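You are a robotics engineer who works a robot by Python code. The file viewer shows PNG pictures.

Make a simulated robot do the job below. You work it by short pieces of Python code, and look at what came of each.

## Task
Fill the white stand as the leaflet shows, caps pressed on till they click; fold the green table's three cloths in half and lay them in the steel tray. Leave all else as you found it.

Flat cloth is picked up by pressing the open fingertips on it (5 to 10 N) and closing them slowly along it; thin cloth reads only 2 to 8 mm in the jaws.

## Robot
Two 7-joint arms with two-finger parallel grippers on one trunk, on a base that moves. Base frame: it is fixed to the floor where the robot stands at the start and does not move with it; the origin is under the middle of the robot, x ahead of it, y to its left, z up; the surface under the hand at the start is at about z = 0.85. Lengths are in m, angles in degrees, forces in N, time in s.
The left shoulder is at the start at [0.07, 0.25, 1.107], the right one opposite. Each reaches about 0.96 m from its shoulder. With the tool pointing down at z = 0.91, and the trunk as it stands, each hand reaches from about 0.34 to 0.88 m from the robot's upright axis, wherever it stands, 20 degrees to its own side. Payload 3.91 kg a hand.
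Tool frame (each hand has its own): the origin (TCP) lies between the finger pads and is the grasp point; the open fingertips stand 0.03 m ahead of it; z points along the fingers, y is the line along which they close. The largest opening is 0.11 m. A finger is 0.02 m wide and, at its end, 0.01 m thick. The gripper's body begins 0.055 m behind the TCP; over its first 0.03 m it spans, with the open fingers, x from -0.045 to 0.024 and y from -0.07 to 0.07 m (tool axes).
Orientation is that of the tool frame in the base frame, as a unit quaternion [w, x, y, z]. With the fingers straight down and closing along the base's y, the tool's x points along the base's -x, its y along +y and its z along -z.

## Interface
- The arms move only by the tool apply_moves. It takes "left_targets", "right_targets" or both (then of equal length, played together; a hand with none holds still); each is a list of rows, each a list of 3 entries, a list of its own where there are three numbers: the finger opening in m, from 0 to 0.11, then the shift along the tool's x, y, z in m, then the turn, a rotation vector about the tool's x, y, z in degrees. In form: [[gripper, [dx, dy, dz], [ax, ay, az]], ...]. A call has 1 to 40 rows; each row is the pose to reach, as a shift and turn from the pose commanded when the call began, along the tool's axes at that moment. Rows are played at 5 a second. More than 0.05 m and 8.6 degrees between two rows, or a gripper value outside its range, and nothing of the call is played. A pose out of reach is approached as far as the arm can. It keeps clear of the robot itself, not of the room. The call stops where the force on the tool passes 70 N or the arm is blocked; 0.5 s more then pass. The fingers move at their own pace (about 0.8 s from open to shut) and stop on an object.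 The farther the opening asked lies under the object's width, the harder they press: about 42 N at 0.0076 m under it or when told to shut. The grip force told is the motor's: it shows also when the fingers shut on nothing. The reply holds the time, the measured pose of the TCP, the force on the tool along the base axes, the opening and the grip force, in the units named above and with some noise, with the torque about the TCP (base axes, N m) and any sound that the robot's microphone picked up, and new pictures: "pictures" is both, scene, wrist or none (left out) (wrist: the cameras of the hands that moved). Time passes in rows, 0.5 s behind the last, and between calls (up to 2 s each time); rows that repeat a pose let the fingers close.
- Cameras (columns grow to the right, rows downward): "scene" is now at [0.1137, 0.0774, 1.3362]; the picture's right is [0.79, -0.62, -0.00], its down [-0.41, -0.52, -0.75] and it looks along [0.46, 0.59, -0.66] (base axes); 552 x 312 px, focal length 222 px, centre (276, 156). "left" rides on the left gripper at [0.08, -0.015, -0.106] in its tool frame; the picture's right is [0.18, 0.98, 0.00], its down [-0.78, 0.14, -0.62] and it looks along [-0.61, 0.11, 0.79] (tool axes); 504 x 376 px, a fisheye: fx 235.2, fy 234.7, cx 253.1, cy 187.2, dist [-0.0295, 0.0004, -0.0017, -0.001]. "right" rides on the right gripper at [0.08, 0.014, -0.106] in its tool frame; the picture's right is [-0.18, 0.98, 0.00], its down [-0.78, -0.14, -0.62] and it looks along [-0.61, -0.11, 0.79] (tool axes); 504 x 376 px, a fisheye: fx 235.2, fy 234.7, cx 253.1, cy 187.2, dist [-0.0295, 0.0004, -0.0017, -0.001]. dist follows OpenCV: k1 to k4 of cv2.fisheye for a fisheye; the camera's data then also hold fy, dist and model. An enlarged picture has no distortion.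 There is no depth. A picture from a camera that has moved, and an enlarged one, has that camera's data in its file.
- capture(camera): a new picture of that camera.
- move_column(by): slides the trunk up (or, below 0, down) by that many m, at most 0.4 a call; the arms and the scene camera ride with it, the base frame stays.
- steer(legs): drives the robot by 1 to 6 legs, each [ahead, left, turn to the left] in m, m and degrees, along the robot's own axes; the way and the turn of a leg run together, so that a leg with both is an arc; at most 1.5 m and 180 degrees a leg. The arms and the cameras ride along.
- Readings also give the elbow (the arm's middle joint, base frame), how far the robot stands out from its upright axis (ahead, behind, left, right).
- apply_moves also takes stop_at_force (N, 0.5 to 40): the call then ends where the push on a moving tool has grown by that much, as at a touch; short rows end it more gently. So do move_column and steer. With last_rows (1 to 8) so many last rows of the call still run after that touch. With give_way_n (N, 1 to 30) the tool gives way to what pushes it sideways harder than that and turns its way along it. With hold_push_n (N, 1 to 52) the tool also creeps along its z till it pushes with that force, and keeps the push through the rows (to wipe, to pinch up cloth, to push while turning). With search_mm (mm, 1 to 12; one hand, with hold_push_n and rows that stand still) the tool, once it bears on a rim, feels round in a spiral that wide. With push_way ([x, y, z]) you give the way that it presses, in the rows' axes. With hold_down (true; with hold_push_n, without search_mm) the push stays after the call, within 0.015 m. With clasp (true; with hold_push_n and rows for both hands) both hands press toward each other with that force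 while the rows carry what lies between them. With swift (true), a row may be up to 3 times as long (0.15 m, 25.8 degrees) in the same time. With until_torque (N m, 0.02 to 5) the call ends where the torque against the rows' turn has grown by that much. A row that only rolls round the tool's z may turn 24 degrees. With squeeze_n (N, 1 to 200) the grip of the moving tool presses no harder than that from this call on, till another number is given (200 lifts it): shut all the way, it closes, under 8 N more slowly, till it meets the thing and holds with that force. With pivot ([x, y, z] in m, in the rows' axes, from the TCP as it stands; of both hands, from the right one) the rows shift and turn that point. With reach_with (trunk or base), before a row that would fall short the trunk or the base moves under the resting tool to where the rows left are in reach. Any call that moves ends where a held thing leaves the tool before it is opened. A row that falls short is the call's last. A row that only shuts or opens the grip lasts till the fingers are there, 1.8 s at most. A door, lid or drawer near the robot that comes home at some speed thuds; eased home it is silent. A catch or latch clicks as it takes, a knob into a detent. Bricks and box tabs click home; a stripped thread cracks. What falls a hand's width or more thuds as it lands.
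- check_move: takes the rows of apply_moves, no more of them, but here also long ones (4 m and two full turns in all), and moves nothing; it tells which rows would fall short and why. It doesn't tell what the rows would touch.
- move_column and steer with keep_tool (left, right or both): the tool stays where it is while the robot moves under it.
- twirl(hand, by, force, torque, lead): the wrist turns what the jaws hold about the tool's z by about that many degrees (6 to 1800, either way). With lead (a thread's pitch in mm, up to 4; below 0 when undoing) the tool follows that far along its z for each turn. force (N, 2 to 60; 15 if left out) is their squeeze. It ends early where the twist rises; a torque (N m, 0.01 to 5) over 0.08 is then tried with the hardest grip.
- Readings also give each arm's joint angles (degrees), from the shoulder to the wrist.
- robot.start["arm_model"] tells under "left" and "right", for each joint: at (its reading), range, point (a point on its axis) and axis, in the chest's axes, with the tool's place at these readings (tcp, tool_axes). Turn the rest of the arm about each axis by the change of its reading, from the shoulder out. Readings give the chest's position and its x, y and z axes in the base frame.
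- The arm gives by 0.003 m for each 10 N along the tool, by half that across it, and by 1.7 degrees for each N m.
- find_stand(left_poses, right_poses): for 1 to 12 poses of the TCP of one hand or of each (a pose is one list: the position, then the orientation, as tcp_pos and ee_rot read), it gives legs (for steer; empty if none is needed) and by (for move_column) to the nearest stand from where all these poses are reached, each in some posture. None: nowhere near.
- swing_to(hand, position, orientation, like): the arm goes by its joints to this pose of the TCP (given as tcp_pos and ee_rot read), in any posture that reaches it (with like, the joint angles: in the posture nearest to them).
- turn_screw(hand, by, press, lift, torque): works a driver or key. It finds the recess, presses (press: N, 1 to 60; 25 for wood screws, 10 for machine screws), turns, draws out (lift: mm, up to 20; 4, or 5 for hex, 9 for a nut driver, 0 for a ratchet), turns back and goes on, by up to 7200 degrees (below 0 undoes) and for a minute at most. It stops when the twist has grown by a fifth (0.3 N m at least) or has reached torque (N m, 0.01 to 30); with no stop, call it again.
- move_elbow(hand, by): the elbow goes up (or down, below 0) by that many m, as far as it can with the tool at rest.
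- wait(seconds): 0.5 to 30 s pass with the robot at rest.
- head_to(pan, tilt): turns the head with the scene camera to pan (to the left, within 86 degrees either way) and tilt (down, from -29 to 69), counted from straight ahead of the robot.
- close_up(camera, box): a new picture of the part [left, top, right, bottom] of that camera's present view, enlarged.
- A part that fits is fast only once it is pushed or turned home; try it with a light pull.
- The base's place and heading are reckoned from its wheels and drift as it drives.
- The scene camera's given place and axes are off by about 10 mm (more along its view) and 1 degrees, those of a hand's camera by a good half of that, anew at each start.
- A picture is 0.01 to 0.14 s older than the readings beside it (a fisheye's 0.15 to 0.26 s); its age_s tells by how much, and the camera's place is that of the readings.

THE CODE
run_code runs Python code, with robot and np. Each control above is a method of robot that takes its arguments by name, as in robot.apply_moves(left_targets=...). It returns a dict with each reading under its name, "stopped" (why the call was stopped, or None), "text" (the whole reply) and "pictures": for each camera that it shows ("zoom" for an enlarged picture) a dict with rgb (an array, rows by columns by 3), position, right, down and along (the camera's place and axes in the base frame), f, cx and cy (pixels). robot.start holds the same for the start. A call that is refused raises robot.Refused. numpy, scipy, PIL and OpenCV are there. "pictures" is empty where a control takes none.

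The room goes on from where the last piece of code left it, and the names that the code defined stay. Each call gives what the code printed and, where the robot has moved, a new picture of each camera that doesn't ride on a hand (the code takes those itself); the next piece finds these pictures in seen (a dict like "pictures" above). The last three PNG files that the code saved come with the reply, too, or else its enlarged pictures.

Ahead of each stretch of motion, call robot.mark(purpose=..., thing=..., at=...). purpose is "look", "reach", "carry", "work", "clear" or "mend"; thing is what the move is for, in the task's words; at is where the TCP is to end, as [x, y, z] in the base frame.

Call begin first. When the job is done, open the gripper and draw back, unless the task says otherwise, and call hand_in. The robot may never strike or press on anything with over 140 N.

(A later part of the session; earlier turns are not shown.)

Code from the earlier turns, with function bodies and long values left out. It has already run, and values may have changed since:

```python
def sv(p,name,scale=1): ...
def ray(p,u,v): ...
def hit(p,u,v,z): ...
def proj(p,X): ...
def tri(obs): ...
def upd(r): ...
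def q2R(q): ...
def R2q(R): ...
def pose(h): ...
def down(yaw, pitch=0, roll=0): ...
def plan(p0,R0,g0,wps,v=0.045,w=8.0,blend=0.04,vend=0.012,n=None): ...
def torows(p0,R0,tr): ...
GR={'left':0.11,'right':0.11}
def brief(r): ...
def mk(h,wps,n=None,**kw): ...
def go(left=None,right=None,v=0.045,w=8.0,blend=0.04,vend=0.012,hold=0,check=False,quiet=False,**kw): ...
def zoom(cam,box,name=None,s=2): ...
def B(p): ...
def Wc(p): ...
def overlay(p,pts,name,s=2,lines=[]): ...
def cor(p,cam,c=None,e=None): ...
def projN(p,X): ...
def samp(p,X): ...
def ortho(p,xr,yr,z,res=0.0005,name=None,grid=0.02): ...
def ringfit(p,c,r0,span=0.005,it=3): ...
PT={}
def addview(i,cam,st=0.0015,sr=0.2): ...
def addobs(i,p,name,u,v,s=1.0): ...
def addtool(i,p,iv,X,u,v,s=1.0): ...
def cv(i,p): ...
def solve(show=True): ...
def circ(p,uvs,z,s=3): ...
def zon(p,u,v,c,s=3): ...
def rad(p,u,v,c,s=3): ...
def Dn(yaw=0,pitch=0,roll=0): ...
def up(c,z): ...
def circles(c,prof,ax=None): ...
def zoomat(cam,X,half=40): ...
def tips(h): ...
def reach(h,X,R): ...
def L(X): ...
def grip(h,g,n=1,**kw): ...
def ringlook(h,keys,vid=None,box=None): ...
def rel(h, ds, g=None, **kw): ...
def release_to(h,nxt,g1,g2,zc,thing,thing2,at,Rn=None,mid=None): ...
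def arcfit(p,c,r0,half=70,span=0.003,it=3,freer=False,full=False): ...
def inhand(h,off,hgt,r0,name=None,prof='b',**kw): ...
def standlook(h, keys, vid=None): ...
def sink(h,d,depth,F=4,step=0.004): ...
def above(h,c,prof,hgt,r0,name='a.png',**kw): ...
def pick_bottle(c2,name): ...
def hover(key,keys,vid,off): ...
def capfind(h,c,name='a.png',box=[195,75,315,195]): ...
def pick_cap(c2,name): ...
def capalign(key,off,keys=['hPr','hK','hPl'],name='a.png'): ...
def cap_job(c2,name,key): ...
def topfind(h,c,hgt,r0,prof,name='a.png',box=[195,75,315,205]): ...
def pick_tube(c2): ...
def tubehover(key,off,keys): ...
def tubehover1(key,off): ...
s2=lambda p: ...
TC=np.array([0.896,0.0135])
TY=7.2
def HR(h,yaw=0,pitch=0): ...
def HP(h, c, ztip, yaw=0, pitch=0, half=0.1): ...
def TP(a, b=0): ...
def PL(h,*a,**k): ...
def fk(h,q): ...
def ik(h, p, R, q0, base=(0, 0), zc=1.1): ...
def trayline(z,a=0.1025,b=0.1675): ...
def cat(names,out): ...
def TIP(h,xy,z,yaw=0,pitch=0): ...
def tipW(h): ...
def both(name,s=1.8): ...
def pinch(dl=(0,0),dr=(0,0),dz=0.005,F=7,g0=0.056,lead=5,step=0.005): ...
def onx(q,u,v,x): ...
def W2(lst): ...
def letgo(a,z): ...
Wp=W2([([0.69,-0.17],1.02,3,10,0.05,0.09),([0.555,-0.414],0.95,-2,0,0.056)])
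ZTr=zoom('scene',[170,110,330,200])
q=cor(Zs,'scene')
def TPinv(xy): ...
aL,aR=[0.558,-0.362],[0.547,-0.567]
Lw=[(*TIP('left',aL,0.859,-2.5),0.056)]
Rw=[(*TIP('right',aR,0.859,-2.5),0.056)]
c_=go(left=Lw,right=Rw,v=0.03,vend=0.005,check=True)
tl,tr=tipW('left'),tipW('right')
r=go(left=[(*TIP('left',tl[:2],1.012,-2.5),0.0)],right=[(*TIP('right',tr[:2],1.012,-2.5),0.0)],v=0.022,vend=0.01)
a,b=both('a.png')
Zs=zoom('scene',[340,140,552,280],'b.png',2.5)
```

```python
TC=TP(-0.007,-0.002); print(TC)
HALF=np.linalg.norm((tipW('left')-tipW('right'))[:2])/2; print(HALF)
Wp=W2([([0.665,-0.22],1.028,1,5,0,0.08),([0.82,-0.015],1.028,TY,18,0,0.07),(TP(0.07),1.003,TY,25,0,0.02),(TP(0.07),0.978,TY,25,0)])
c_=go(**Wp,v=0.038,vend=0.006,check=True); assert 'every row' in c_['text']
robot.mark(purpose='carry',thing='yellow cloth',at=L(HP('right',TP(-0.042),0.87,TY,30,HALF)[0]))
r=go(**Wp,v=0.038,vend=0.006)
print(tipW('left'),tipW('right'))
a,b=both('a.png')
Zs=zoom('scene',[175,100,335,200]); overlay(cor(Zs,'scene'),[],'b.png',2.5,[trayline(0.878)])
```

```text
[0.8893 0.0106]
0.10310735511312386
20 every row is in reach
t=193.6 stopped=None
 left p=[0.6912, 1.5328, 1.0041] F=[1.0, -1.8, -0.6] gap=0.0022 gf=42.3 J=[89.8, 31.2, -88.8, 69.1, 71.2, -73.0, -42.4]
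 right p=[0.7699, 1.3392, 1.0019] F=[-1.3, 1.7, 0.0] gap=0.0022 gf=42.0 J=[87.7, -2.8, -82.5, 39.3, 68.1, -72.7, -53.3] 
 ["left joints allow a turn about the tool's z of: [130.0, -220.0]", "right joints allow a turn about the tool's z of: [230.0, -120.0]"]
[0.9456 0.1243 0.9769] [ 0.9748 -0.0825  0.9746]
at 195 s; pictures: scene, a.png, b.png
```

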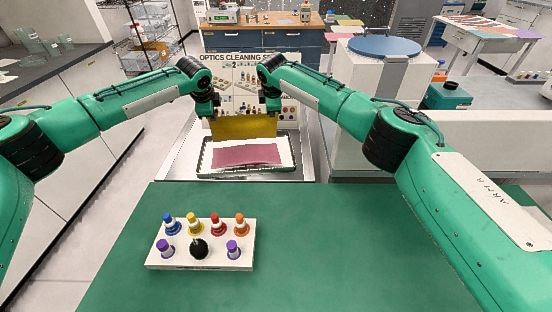

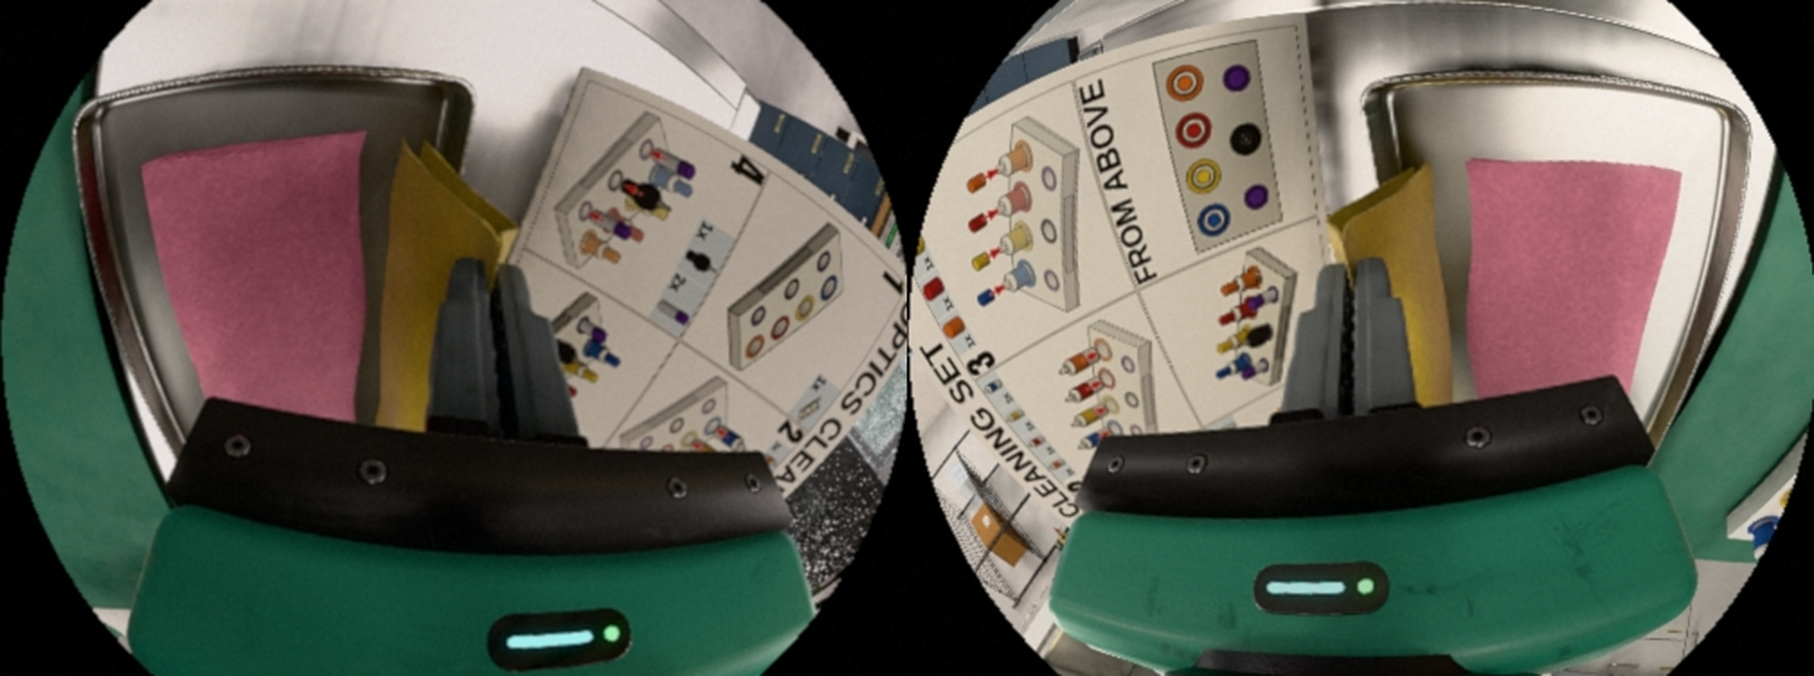

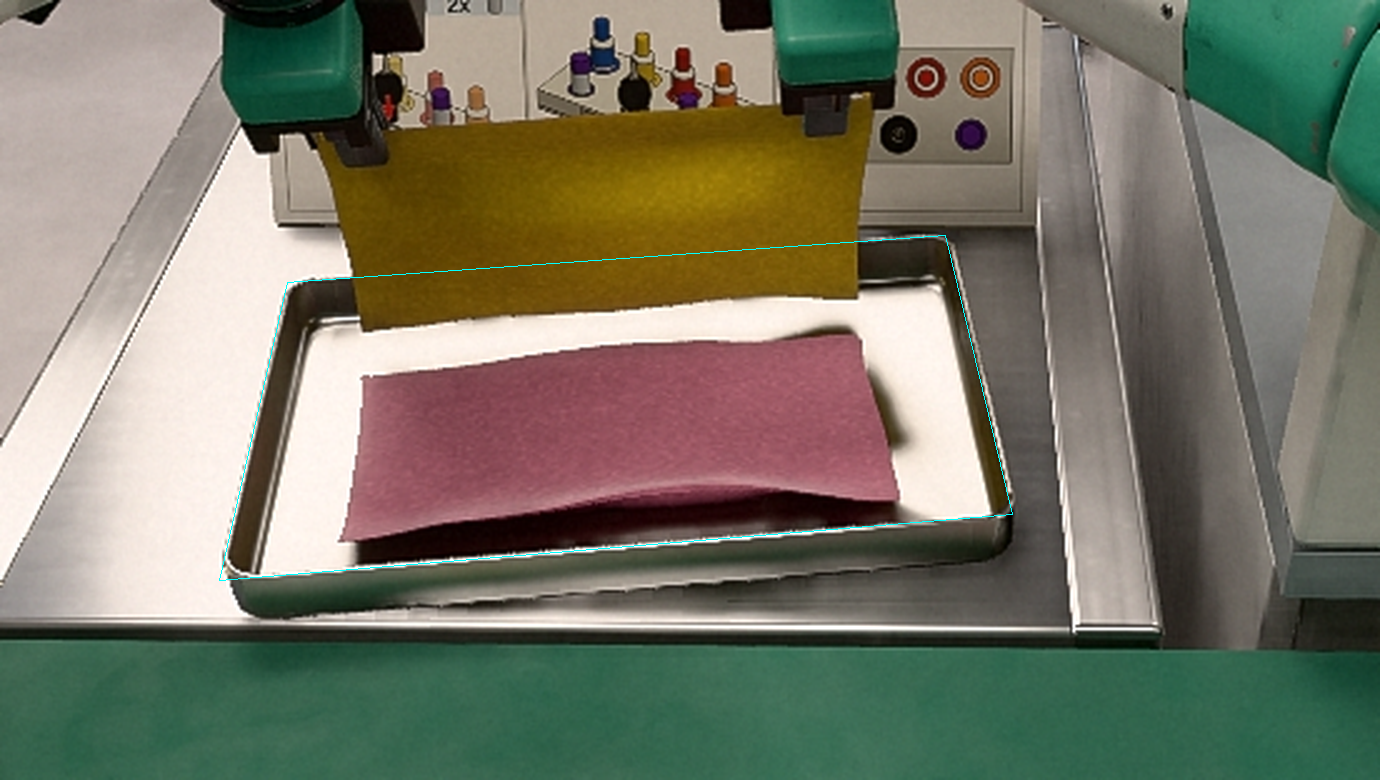

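```python
HALF-=0.0012
Wp=W2([(TP(0.052),0.965,TY,25,0,0.01),(TP(-0.040),0.879,TY,30,0,0.006),(TP(-0.045),0.873,TY,30,0)])
c_=go(**Wp,v=0.015,vend=0.004,check=True); assert 'every row' in c_['text']
r=go(**Wp,v=0.015,vend=0.004)
print(tipW('left'),tipW('right'))
a,b=both('a.png')
Zs=zoom('scene',[175,100,335,200]); overlay(cor(Zs,'scene'),[],'b.png',2.5,[trayline(0.878)])
```

```text
12 every row is in reach
t=198.8 stopped=None
 left p=[0.5832, 1.4853, 0.8988] F=[0.1, 0.0, -0.5] gap=0.0022 gf=41.9 J=[81.1, 41.3, -94.0, 96.9, 53.3, -69.5, -18.8]
 right p=[0.6578, 1.2946, 0.8988] F=[0.0, -0.1, 0.1] gap=0.0022 gf=41.6 J=[79.0, 13.7, -90.4, 79.4, 52.7, -70.8, -24.4] 
 ["left joints allow a turn about the tool's z of: [170.0, -260.0]", "right joints allow a turn about the tool's z of: [240.0, -160.0]"]
[0.8314 0.105  0.8728] [ 0.8577 -0.0984  0.8728]
at 199 s; pictures: scene, a.png, b.png
```

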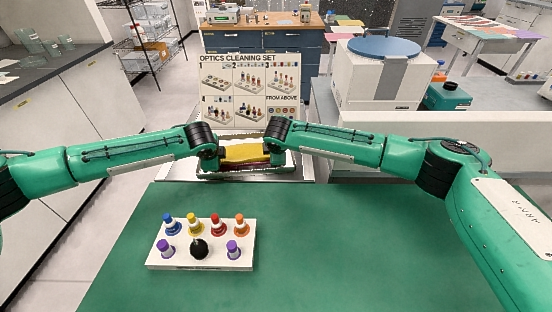

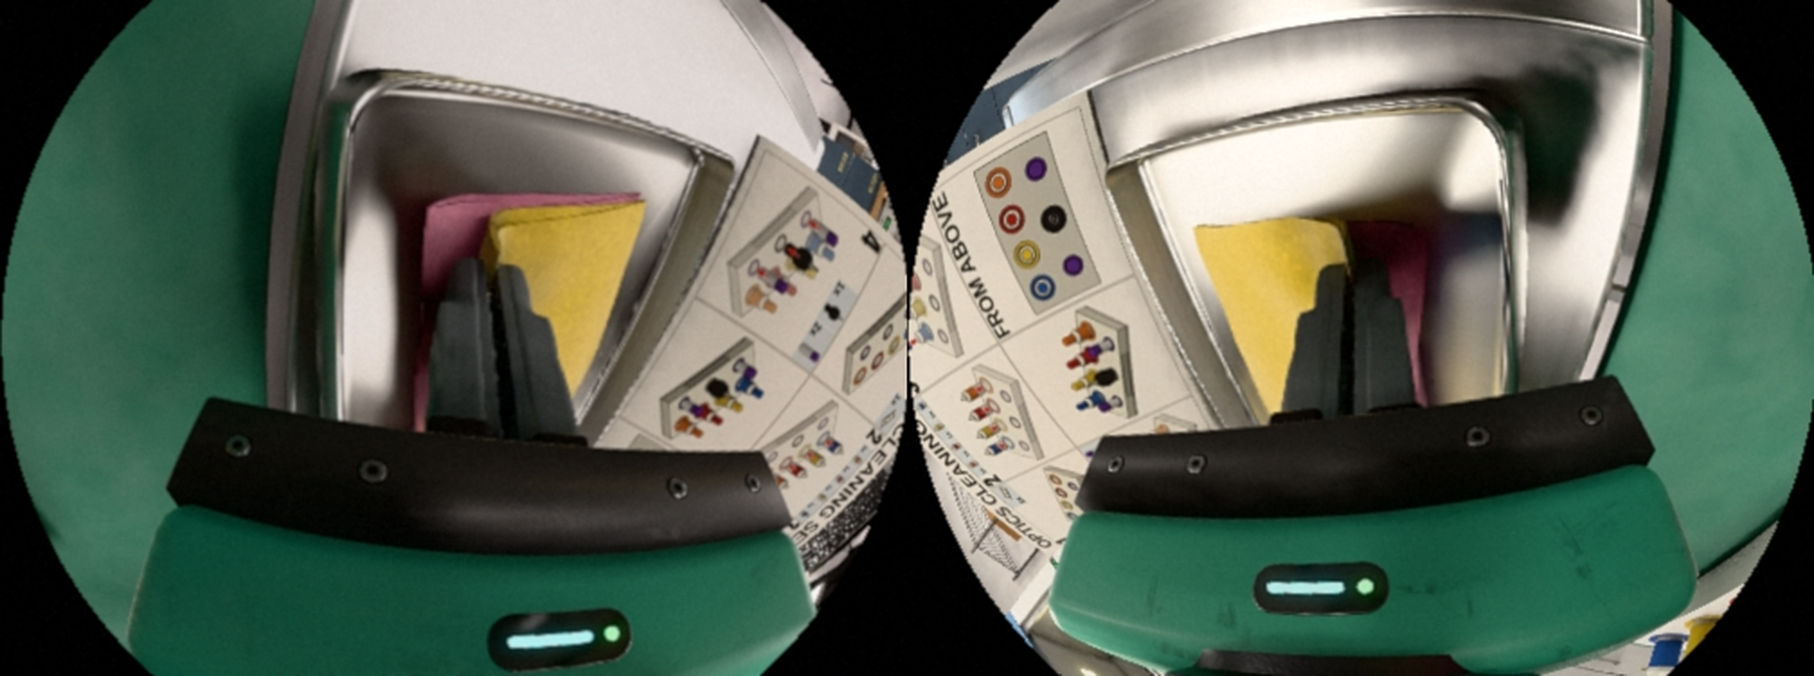

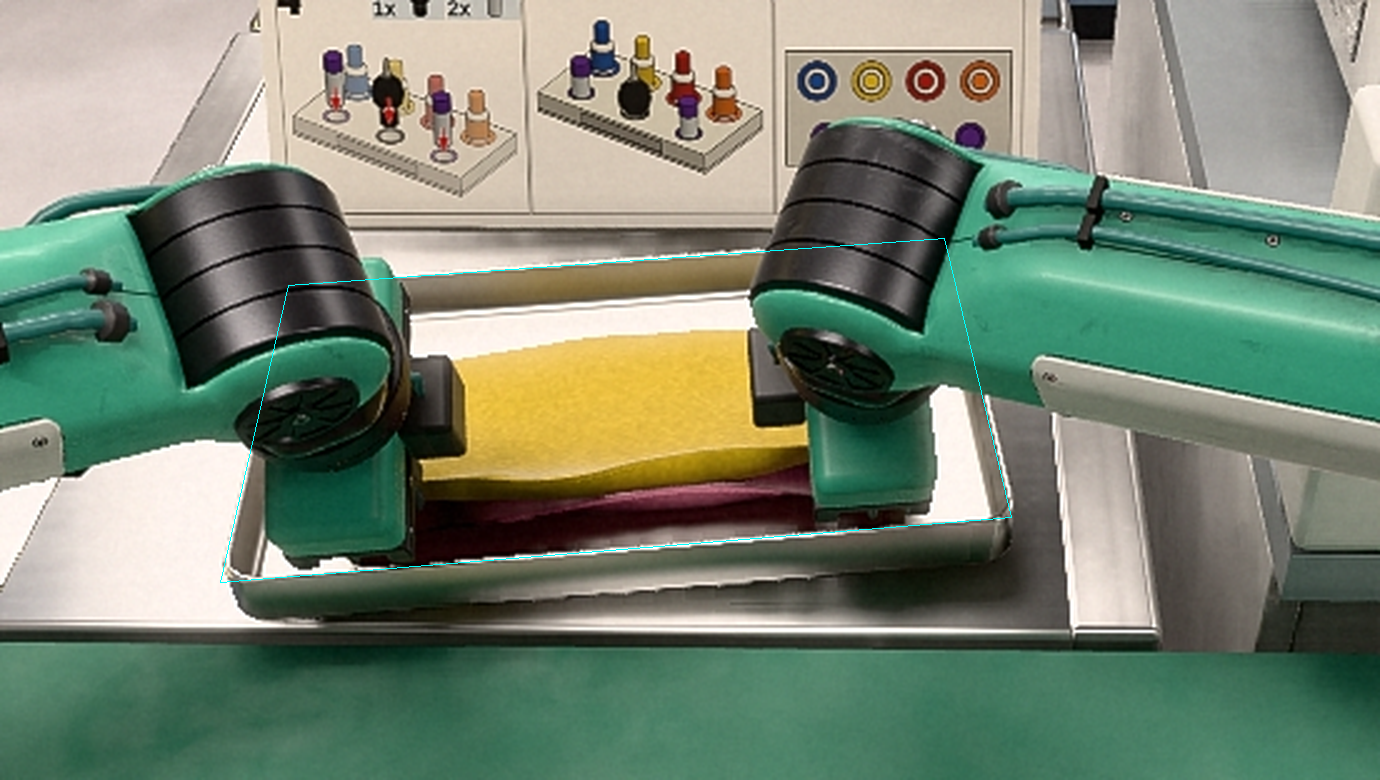

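```python
def letgo2(a,z):
    A={}
    for h in('left','right'):
        p0,R0=pose(h); tr=[(*HP(h,TP(a-da),z+dz,TY,30,HALF),g) for da,dz,g in[(0.004,0.0,0),(0.007,0.001,0),(0.007,0.003,0.008),(0.007,0.006,0.016),(0.008,0.013,0.02),(0.011,0.026,0.02),(0.017,0.046,0.024),(0.03,0.07,0.03),(0.05,0.095,0.04)]]
        A[h+'_targets']=torows(p0,R0,tr); GR[h]=0.04
    r=upd(robot.apply_moves(**A)); brief(r); return r
robot.mark(purpose='clear',thing='yellow cloth',at=L(HP('right',TP(-0.095),0.968,TY,30,HALF)[0]))
r=letgo2(-0.045,0.873)
a,b=both('a.png')
Zs=zoom('scene',[175,100,335,200]); overlay(cor(Zs,'scene'),[],'b.png',2.5,[trayline(0.878)])
```

```text
t=201.7 stopped=None
 left p=[0.5356, 1.4683, 0.9941] F=[0.0, 0.0, -0.6] gap=0.04 gf=0.1 J=[89.5, 46.0, -91.4, 109.2, 60.3, -78.5, -16.8]
 right p=[0.6092, 1.2784, 0.9936] F=[-0.3, -0.2, -0.1] gap=0.04 gf=0.0 J=[86.7, 17.7, -87.9, 92.9, 58.4, -80.4, -19.8] 
 ["left joints allow a turn about the tool's z of: [160.0, -260.0]", "right joints allow a turn about the tool's z of: [240.0, -160.0]"]
at 202 s; pictures: scene, a.png, b.png
```

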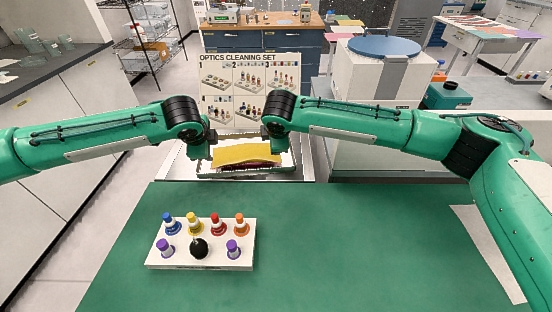

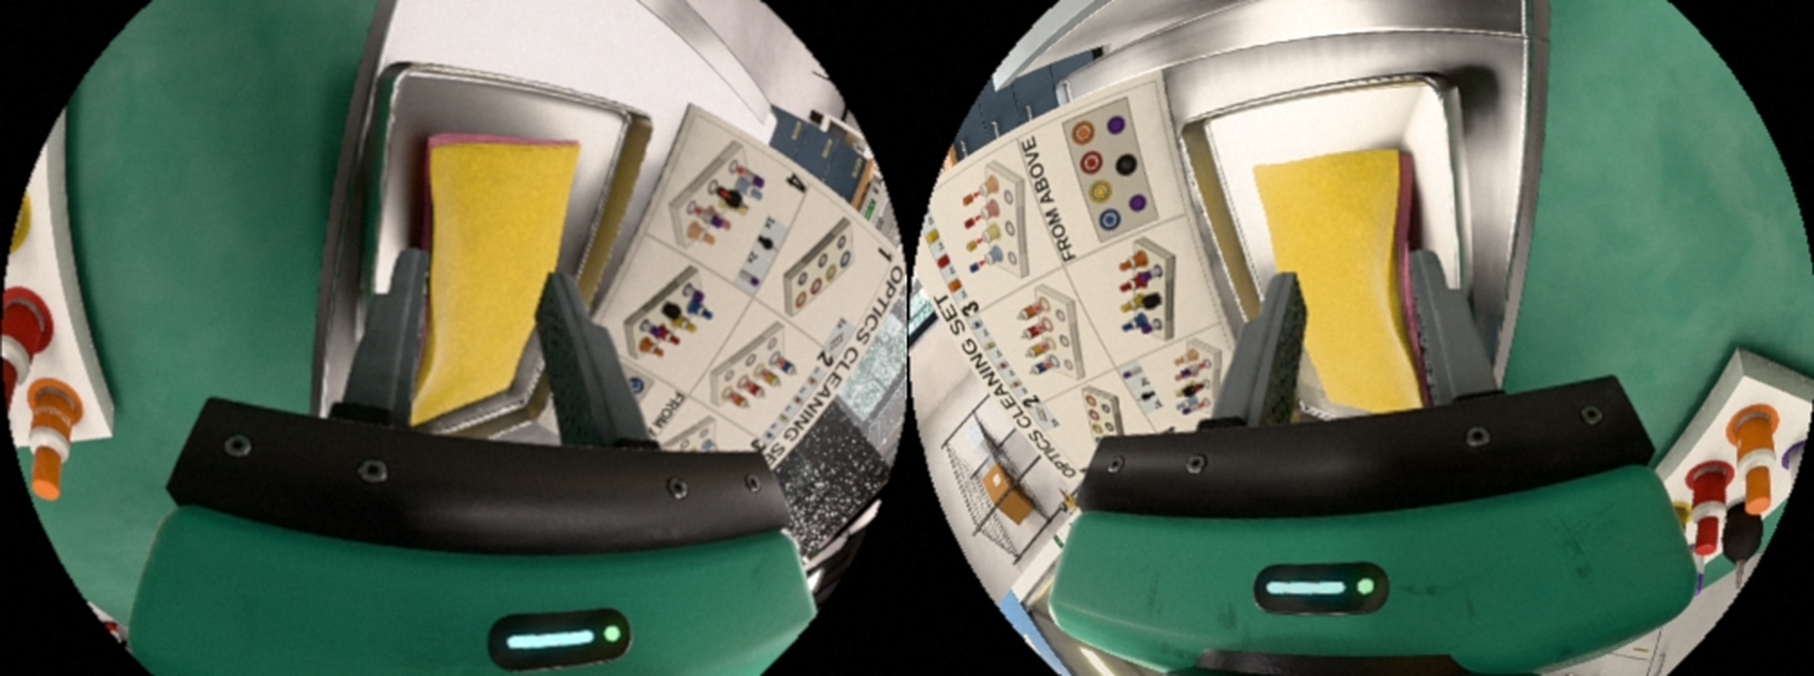

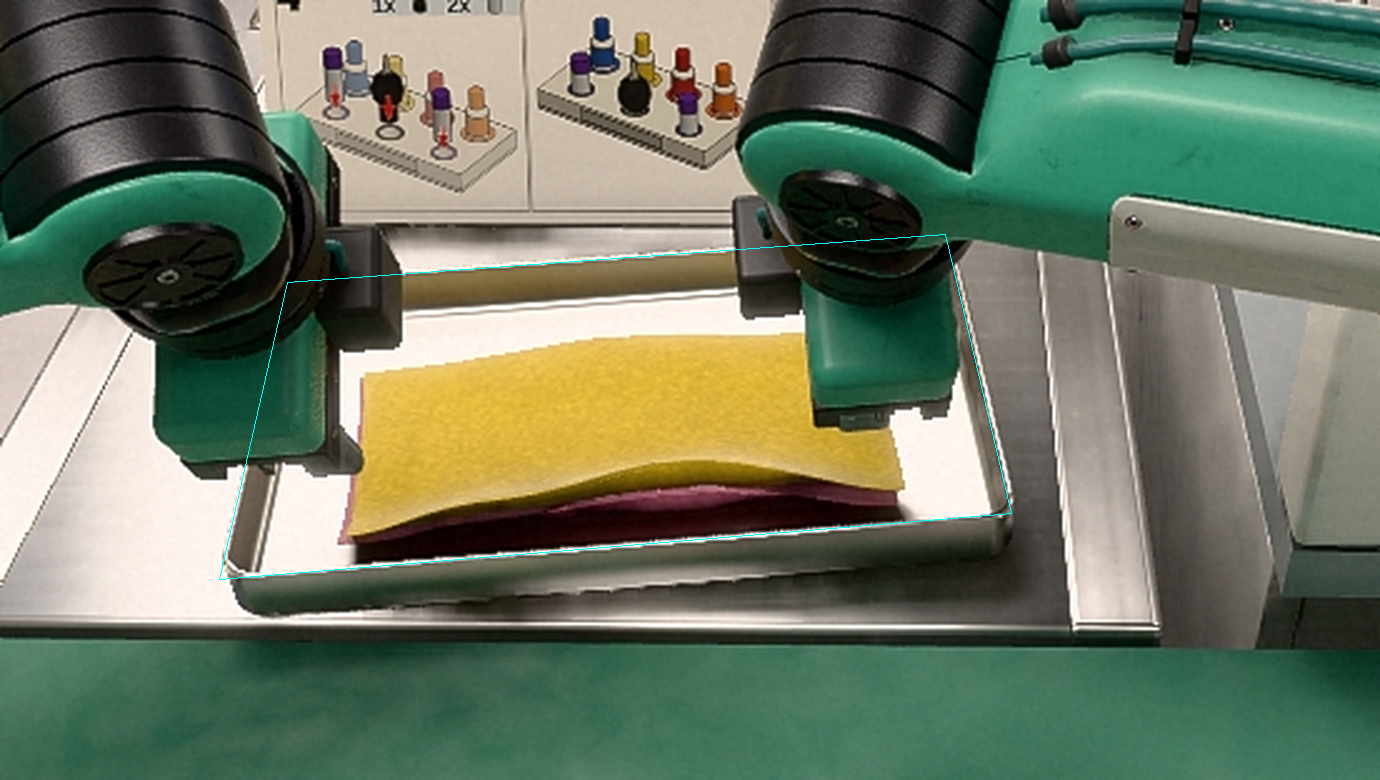

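```python
robot.mark(purpose='reach',thing='white cloth',at=L(TIP('right',[0.552,-0.838],0.851)[0]))
HALF=0.1025
Wp=W2([([0.69,-0.19],1.02,3,10,0.05,0.09),([0.552,-0.44],0.95,0,0,0.056)])
c_=go(**Wp,v=0.045,check=True); assert 'every row' in c_['text']
r=go(**Wp,v=0.045)
r=upd(robot.steer(legs=[[0,-0.298,0]])); brief(r); print(Wc([*r['robot x, y, heading'][:2],0]),r['robot x, y, heading'],r['left_elbow'])
print(tipW('left'),tipW('right'))
a,b=both('a.png')
ortho(cor(a,'left'),(0.38,0.72),(-0.92,-0.56),0.851,res=0.0005,name='t1.png',grid=0.02)
ortho(cor(b,'right'),(0.38,0.72),(-0.92,-0.56),0.851,res=0.0005,name='t2.png',grid=0.02)
cat(['t1.png','t2.png'],'c.png')
```

```text
13 every row is in reach
t=205.4 stopped=None
 left p=[0.4356, 0.9939, 0.9791] F=[0.1, -0.2, -0.2] gap=0.056 gf=0.0 J=[87.6, -11.5, -88.5, 86.2, 87.3, -91.8, 7.5]
 right p=[0.484, 0.7943, 0.9793] F=[-0.2, -0.2, -0.1] gap=0.0552 gf=0.0 J=[82.1, 84.2, -82.4, 124.0, 89.2, -90.1, -50.3] 
 ["left joints allow a turn about the tool's z of: [170.0, -170.0]", "right joints allow a turn about the tool's z of: [220.0, -120.0]"]
t=208.2 stopped=None
 left p=[0.5068, 0.6982, 0.9792] F=[0.2, -0.1, -0.2] gap=0.056 gf=0.0 J=[87.6, -11.5, -88.5, 86.2, 87.3, -91.8, 7.5]
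 right p=[0.5535, 0.4982, 0.9792] F=[-0.1, -0.3, 0.0] gap=0.0552 gf=0.0 J=[82.1, 84.1, -82.4, 124.1, 89.2, -90.1, -50.3] 
 []
[ 0.1212 -0.4193  0.    ] [0.0347, 0.8104, 13.7] [0.444, 1.0651, 1.1602]
[ 0.5521 -0.6423  0.9492] [ 0.549  -0.8476  0.9492]
at 208 s; pictures: scene, a.png, c.png
```

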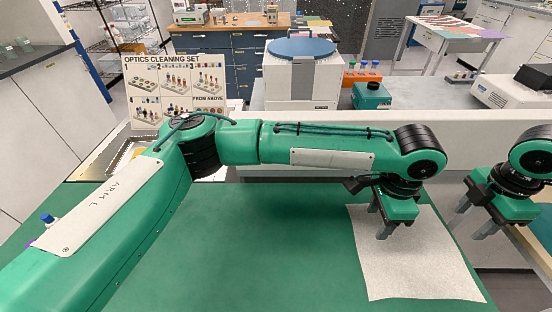

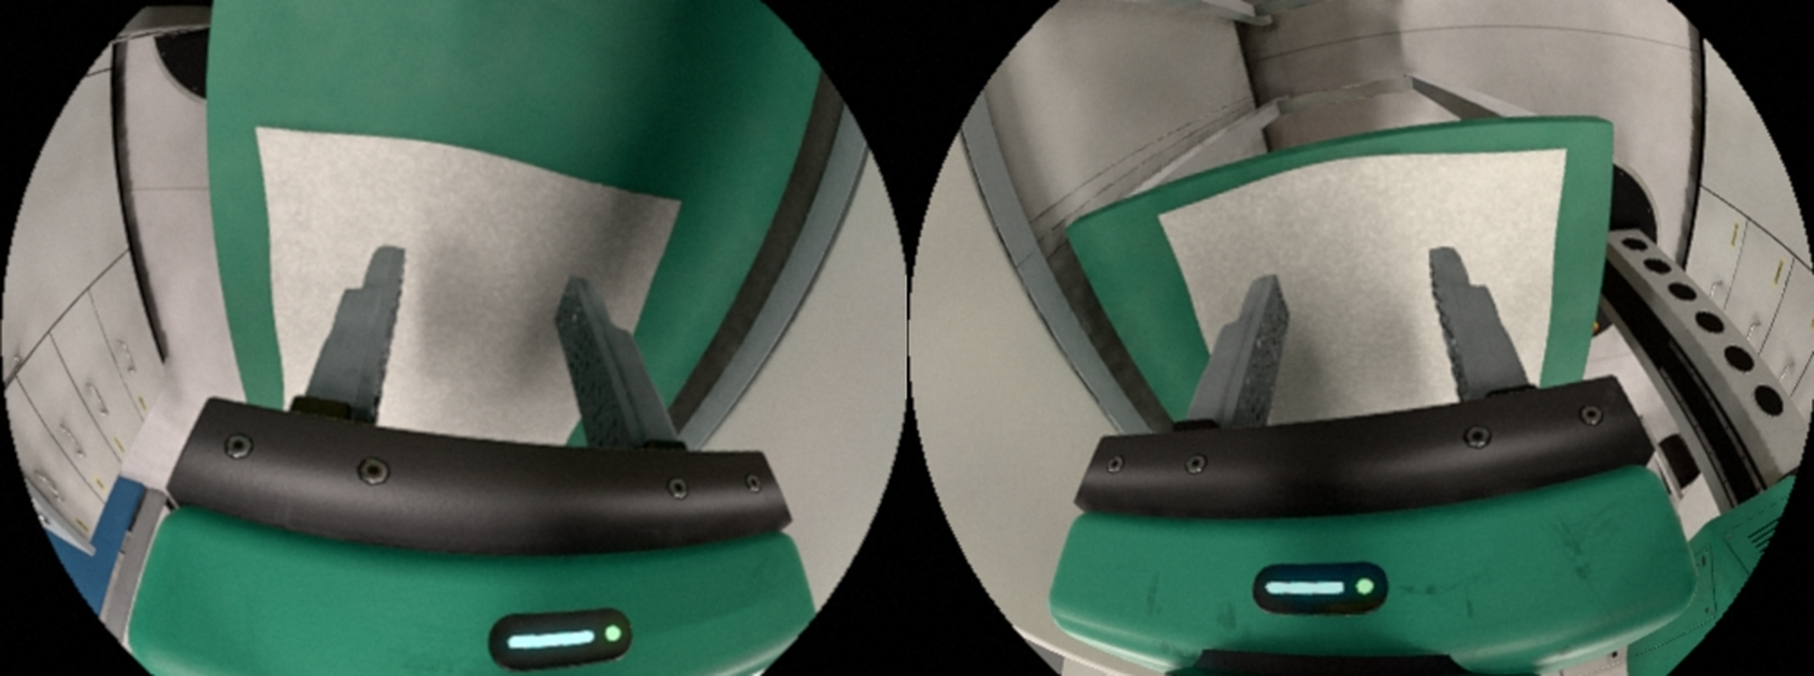

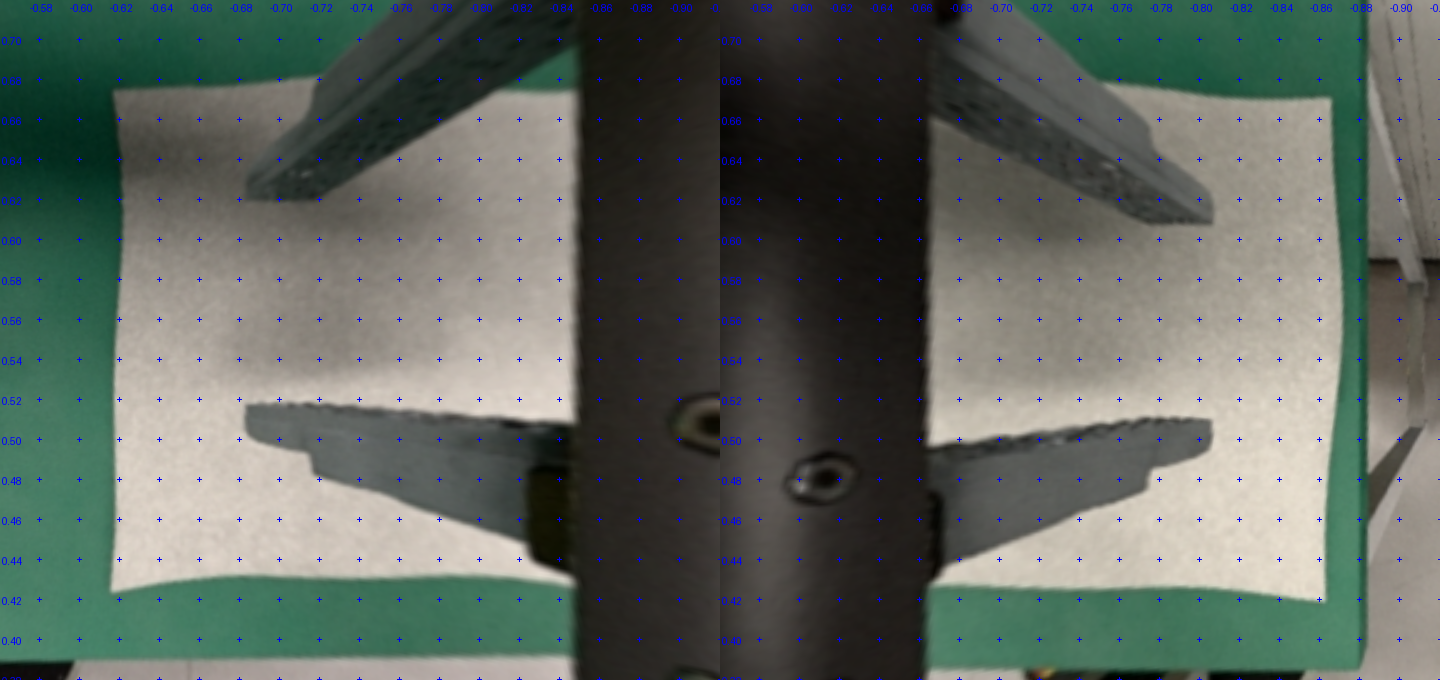

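```python
aL,aR=[0.551,-0.643],[0.5468,-0.847]
robot.mark(purpose='reach',thing='white cloth',at=L(TIP('right',aR,0.851)[0]))
Lw=[(*TIP('left',aL,0.859,-1),0.056)]; Rw=[(*TIP('right',aR,0.859,-1),0.056)]
c_=go(left=Lw,right=Rw,v=0.03,vend=0.005,check=True); assert 'every row' in c_['text']
r=go(left=Lw,right=Rw,v=0.03,vend=0.005); print(tipW('left'),tipW('right'))
a,b=both('a.png')
ortho(cor(a,'left'),(0.38,0.72),(-0.72,-0.56),0.851,res=0.0005,name='t1.png',grid=0.02)
ortho(cor(b,'right'),(0.38,0.72),(-0.92,-0.76),0.851,res=0.0005,name='t2.png',grid=0.02)
cat(['t1.png','t2.png'],'c.png')
robot.mark(purpose='work',thing='white cloth',at=L(TIP('right',aR,1.01)[0]))
r=pinch(g0=0.056)
assert r['left_finger_gap']>0.0012 and r['right_finger_gap']>0.0012
tl,tr=tipW('left'),tipW('right')
r=go(left=[(*TIP('left',tl[:2],1.012,-1),0.0)],right=[(*TIP('right',tr[:2],1.012,-1),0.0)],v=0.022,vend=0.01)
print(tipW('left'),tipW('right'))
a,b=both('a.png')
Zs=zoom('scene',[330,140,542,280],'b.png',2.5)
```

```text
5 every row is in reach
t=209.6 stopped=None
 left p=[0.5059, 0.6971, 0.8884] F=[0.1, -0.3, -0.1] gap=0.056 gf=0.1 J=[80.3, -11.8, -95.0, 84.2, 80.7, -86.2, 6.2]
 right p=[0.5511, 0.4985, 0.8884] F=[-0.2, -0.3, 0.0] gap=0.0552 gf=0.1 J=[72.7, 82.8, -87.4, 122.4, 80.4, -78.7, -49.2] 
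 ["left joints allow a turn about the tool's z of: [170.0, -170.0]", "right joints allow a turn about the tool's z of: [220.0, -120.0]"]
[ 0.5509 -0.6431  0.8584] [ 0.5467 -0.8467  0.8584]
t=213.3 stopped=None
 left p=[0.5063, 0.6967, 0.8813] F=[1.1, 0.1, 6.6] gap=0.0022 gf=42.2 J=[79.6, -11.8, -95.4, 83.8, 79.7, -85.5, 6.1]
 right p=[0.5505, 0.4988, 0.8824] F=[-3.3, 0.7, 8.1] gap=0.0022 gf=42.3 J=[71.7, 82.5, -87.4, 122.0, 79.7, -78.0, -48.9] 
 ["left joints allow a turn about the tool's z of: [170.0, -170.0]", "right joints allow a turn about the tool's z of: [220.0, -120.0]"]
[ 0.5514 -0.6437  0.8513] [ 0.5462 -0.8463  0.8524]
t=215.6 stopped=None
 left p=[0.5069, 0.6967, 1.0394] F=[0.0, -0.1, -0.1] gap=0.0022 gf=42.3 J=[91.3, -12.1, -82.9, 85.4, 90.6, -97.0, 6.7]
 right p=[0.5499, 0.4988, 1.0398] F=[-0.1, -0.2, -0.3] gap=0.0025 gf=41.8 J=[83.8, 83.5, -73.7, 124.2, 94.7, -98.9, -48.6] 
 ["left joints allow a turn about the tool's z of: [170.0, -170.0]", "right joints allow a turn about the tool's z of: [220.0, -120.0]"]
[ 0.5518 -0.6437  1.0094] [ 0.5457 -0.8463  1.0098]
at 217 s; pictures: scene, c.png, a.png, b.png
```

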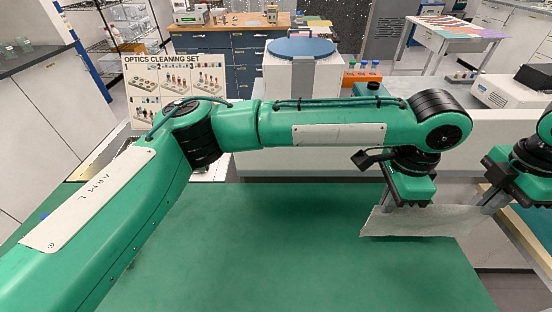

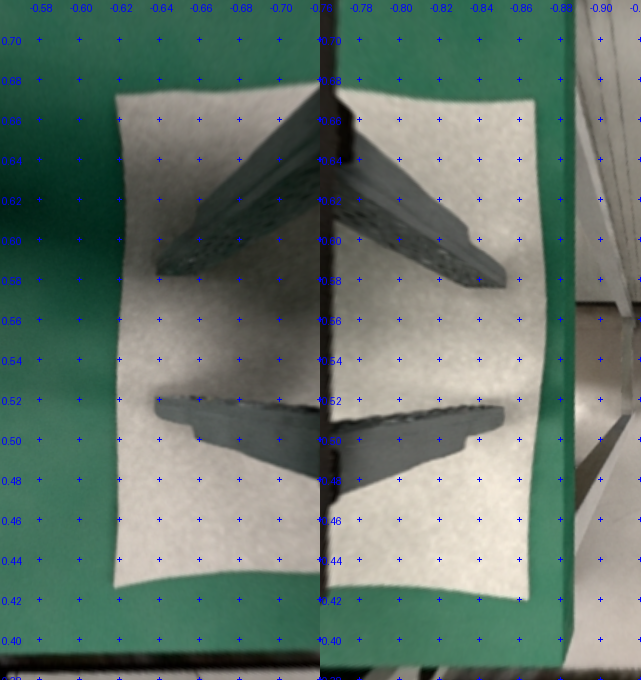

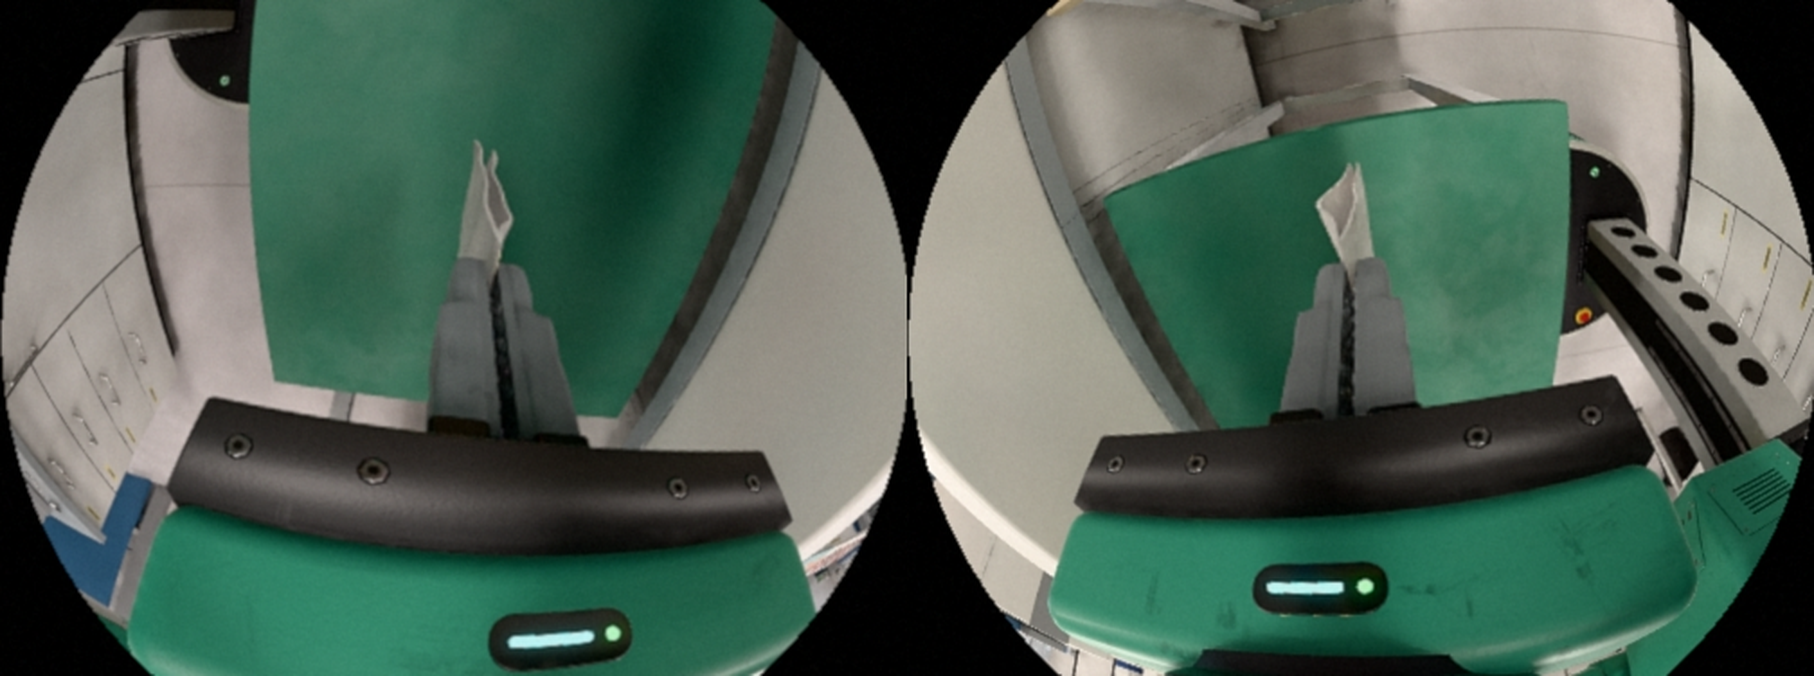

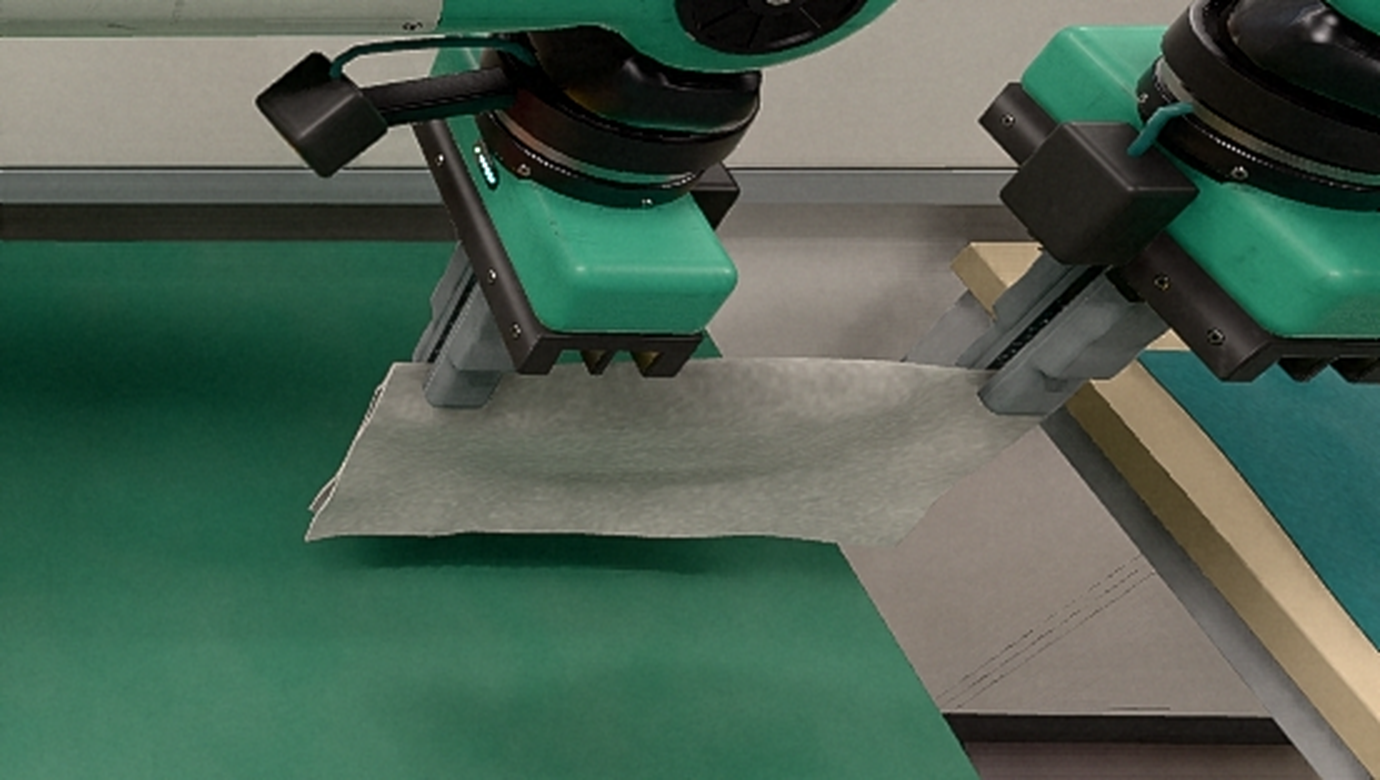

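```python
robot.mark(purpose='carry',thing='white cloth',at=L(HP('right',TP(-0.036),0.876,TY,30,HALF)[0]))
r=upd(robot.steer(legs=[[0,0.32,0]])); brief(r); print(Wc([*r['robot x, y, heading'][:2],0]),r['robot x, y, heading'])
print(tipW('left'),tipW('right'))
Zs=zoom('scene',[130,130,380,280]); overlay(cor(Zs,'scene'),[PT[k] for k in('sBL','sBR','sFL','sFR')],'b.png',3,[trayline(0.878)])
```

```text
t=218.8 stopped=None
 left p=[0.4301, 1.0121, 1.0378] F=[0.0, -0.4, -0.1] gap=0.0022 gf=42.2 J=[91.2, -12.2, -83.0, 85.2, 90.5, -97.0, 6.7]
 right p=[0.4733, 0.814, 1.0384] F=[-0.3, -0.3, -0.2] gap=0.0025 gf=42.2 J=[83.7, 83.7, -73.8, 124.1, 94.7, -98.7, -48.8] 
 []
[ 0.1237 -0.0894  0.    ] [-0.0427, 1.1311, 13.3]
[ 0.5536 -0.319   1.0078] [ 0.5476 -0.522   1.0084]
at 220 s; pictures: scene, b.png
```

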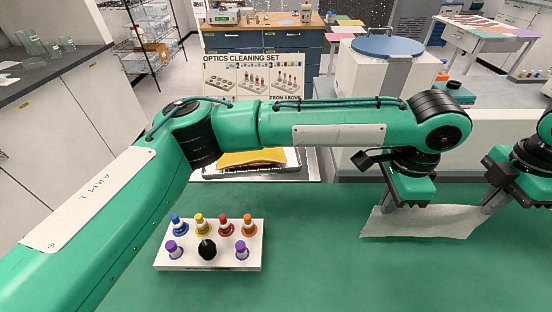

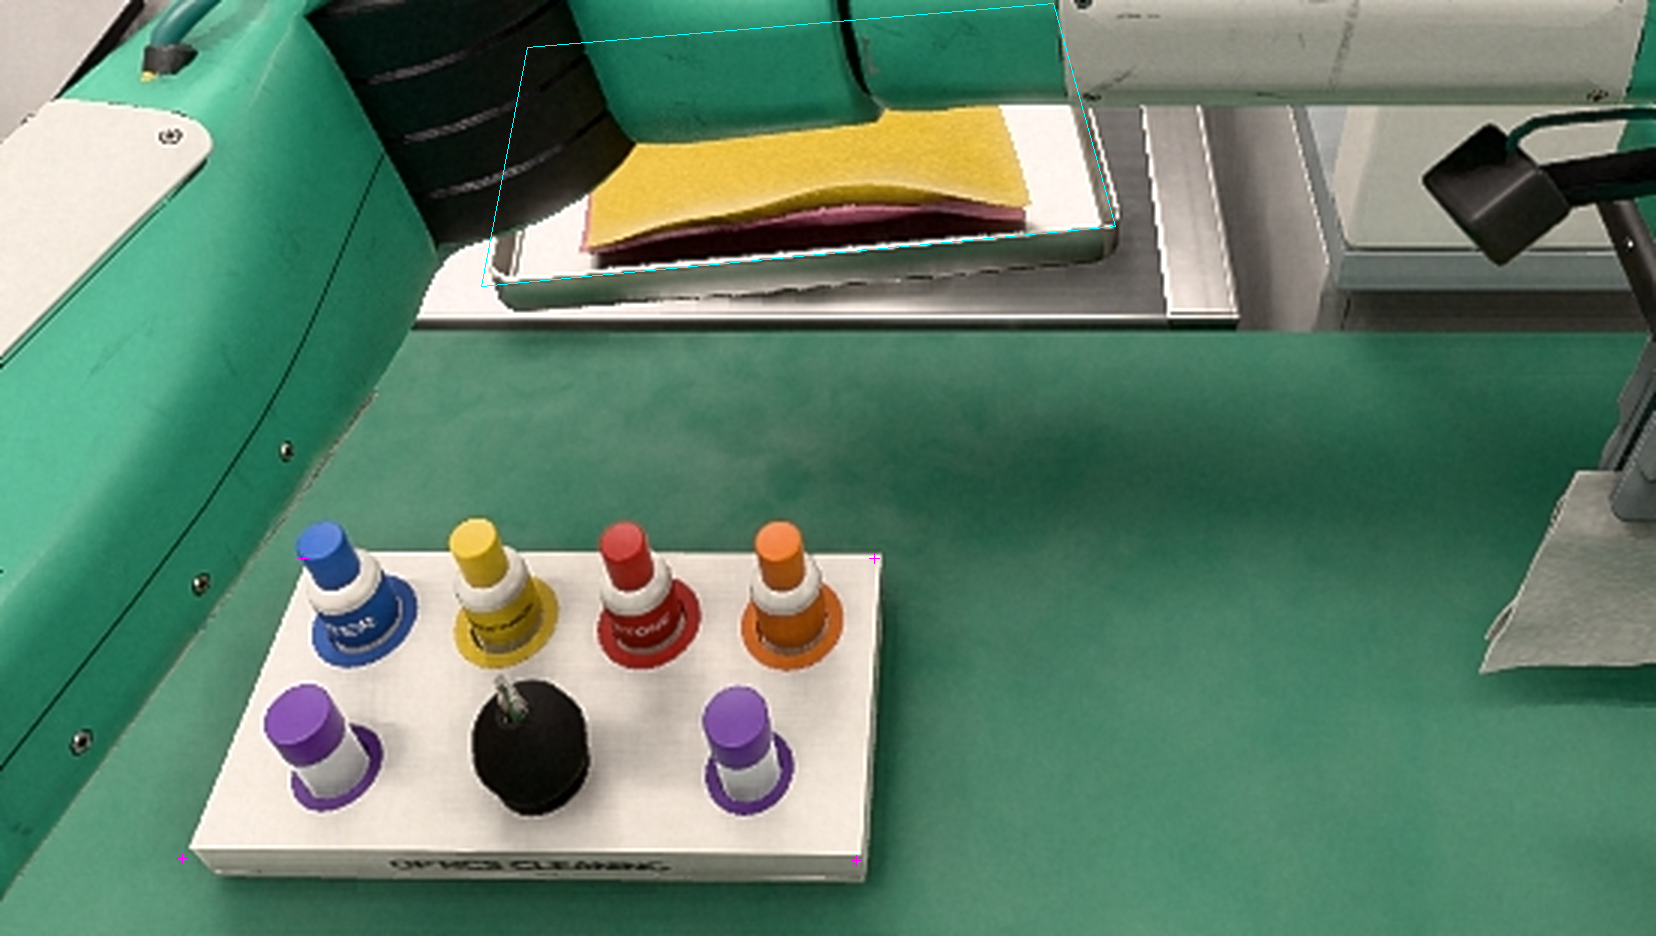

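```python
TC=TC+np.array([0.002,-0.003])
HALF=np.linalg.norm((tipW('left')-tipW('right'))[:2])/2-0.0003; print(HALF)
Wp=W2([([0.665,-0.22],1.03,1,5,0,0.08),([0.82,-0.015],1.034,TY,18,0,0.07),(TP(0.072),1.008,TY,25,0,0.02),(TP(0.072),0.981,TY,25,0)])
c_=go(**Wp,v=0.038,vend=0.006,check=True); assert 'every row' in c_['text']
r=go(**Wp,v=0.038,vend=0.006)
print(tipW('left'),tipW('right'))
a,b=both('a.png')
Zs=zoom('scene',[180,100,340,200]); overlay(cor(Zs,'scene'),[],'b.png',2.5,[trayline(0.878)])
```

```text
0.1012277876773657
19 every row is in reach
t=224.5 stopped=None
 left p=[0.6974, 1.5287, 1.0073] F=[0.1, -0.3, -0.5] gap=0.0022 gf=41.2 J=[88.0, 28.8, -85.1, 68.7, 68.4, -76.0, -40.6]
 right p=[0.771, 1.3398, 1.0089] F=[-0.4, -0.2, -0.1] gap=0.0022 gf=42.2 J=[87.4, 0.5, -81.2, 43.9, 66.9, -73.6, -52.9] 
 ["left joints allow a turn about the tool's z of: [130.0, -270.0]", "right joints allow a turn about the tool's z of: [230.0, -120.0]"]
[0.9504 0.1188 0.9801] [ 0.9763 -0.0822  0.9817]
at 227 s; pictures: scene, a.png, b.png
```

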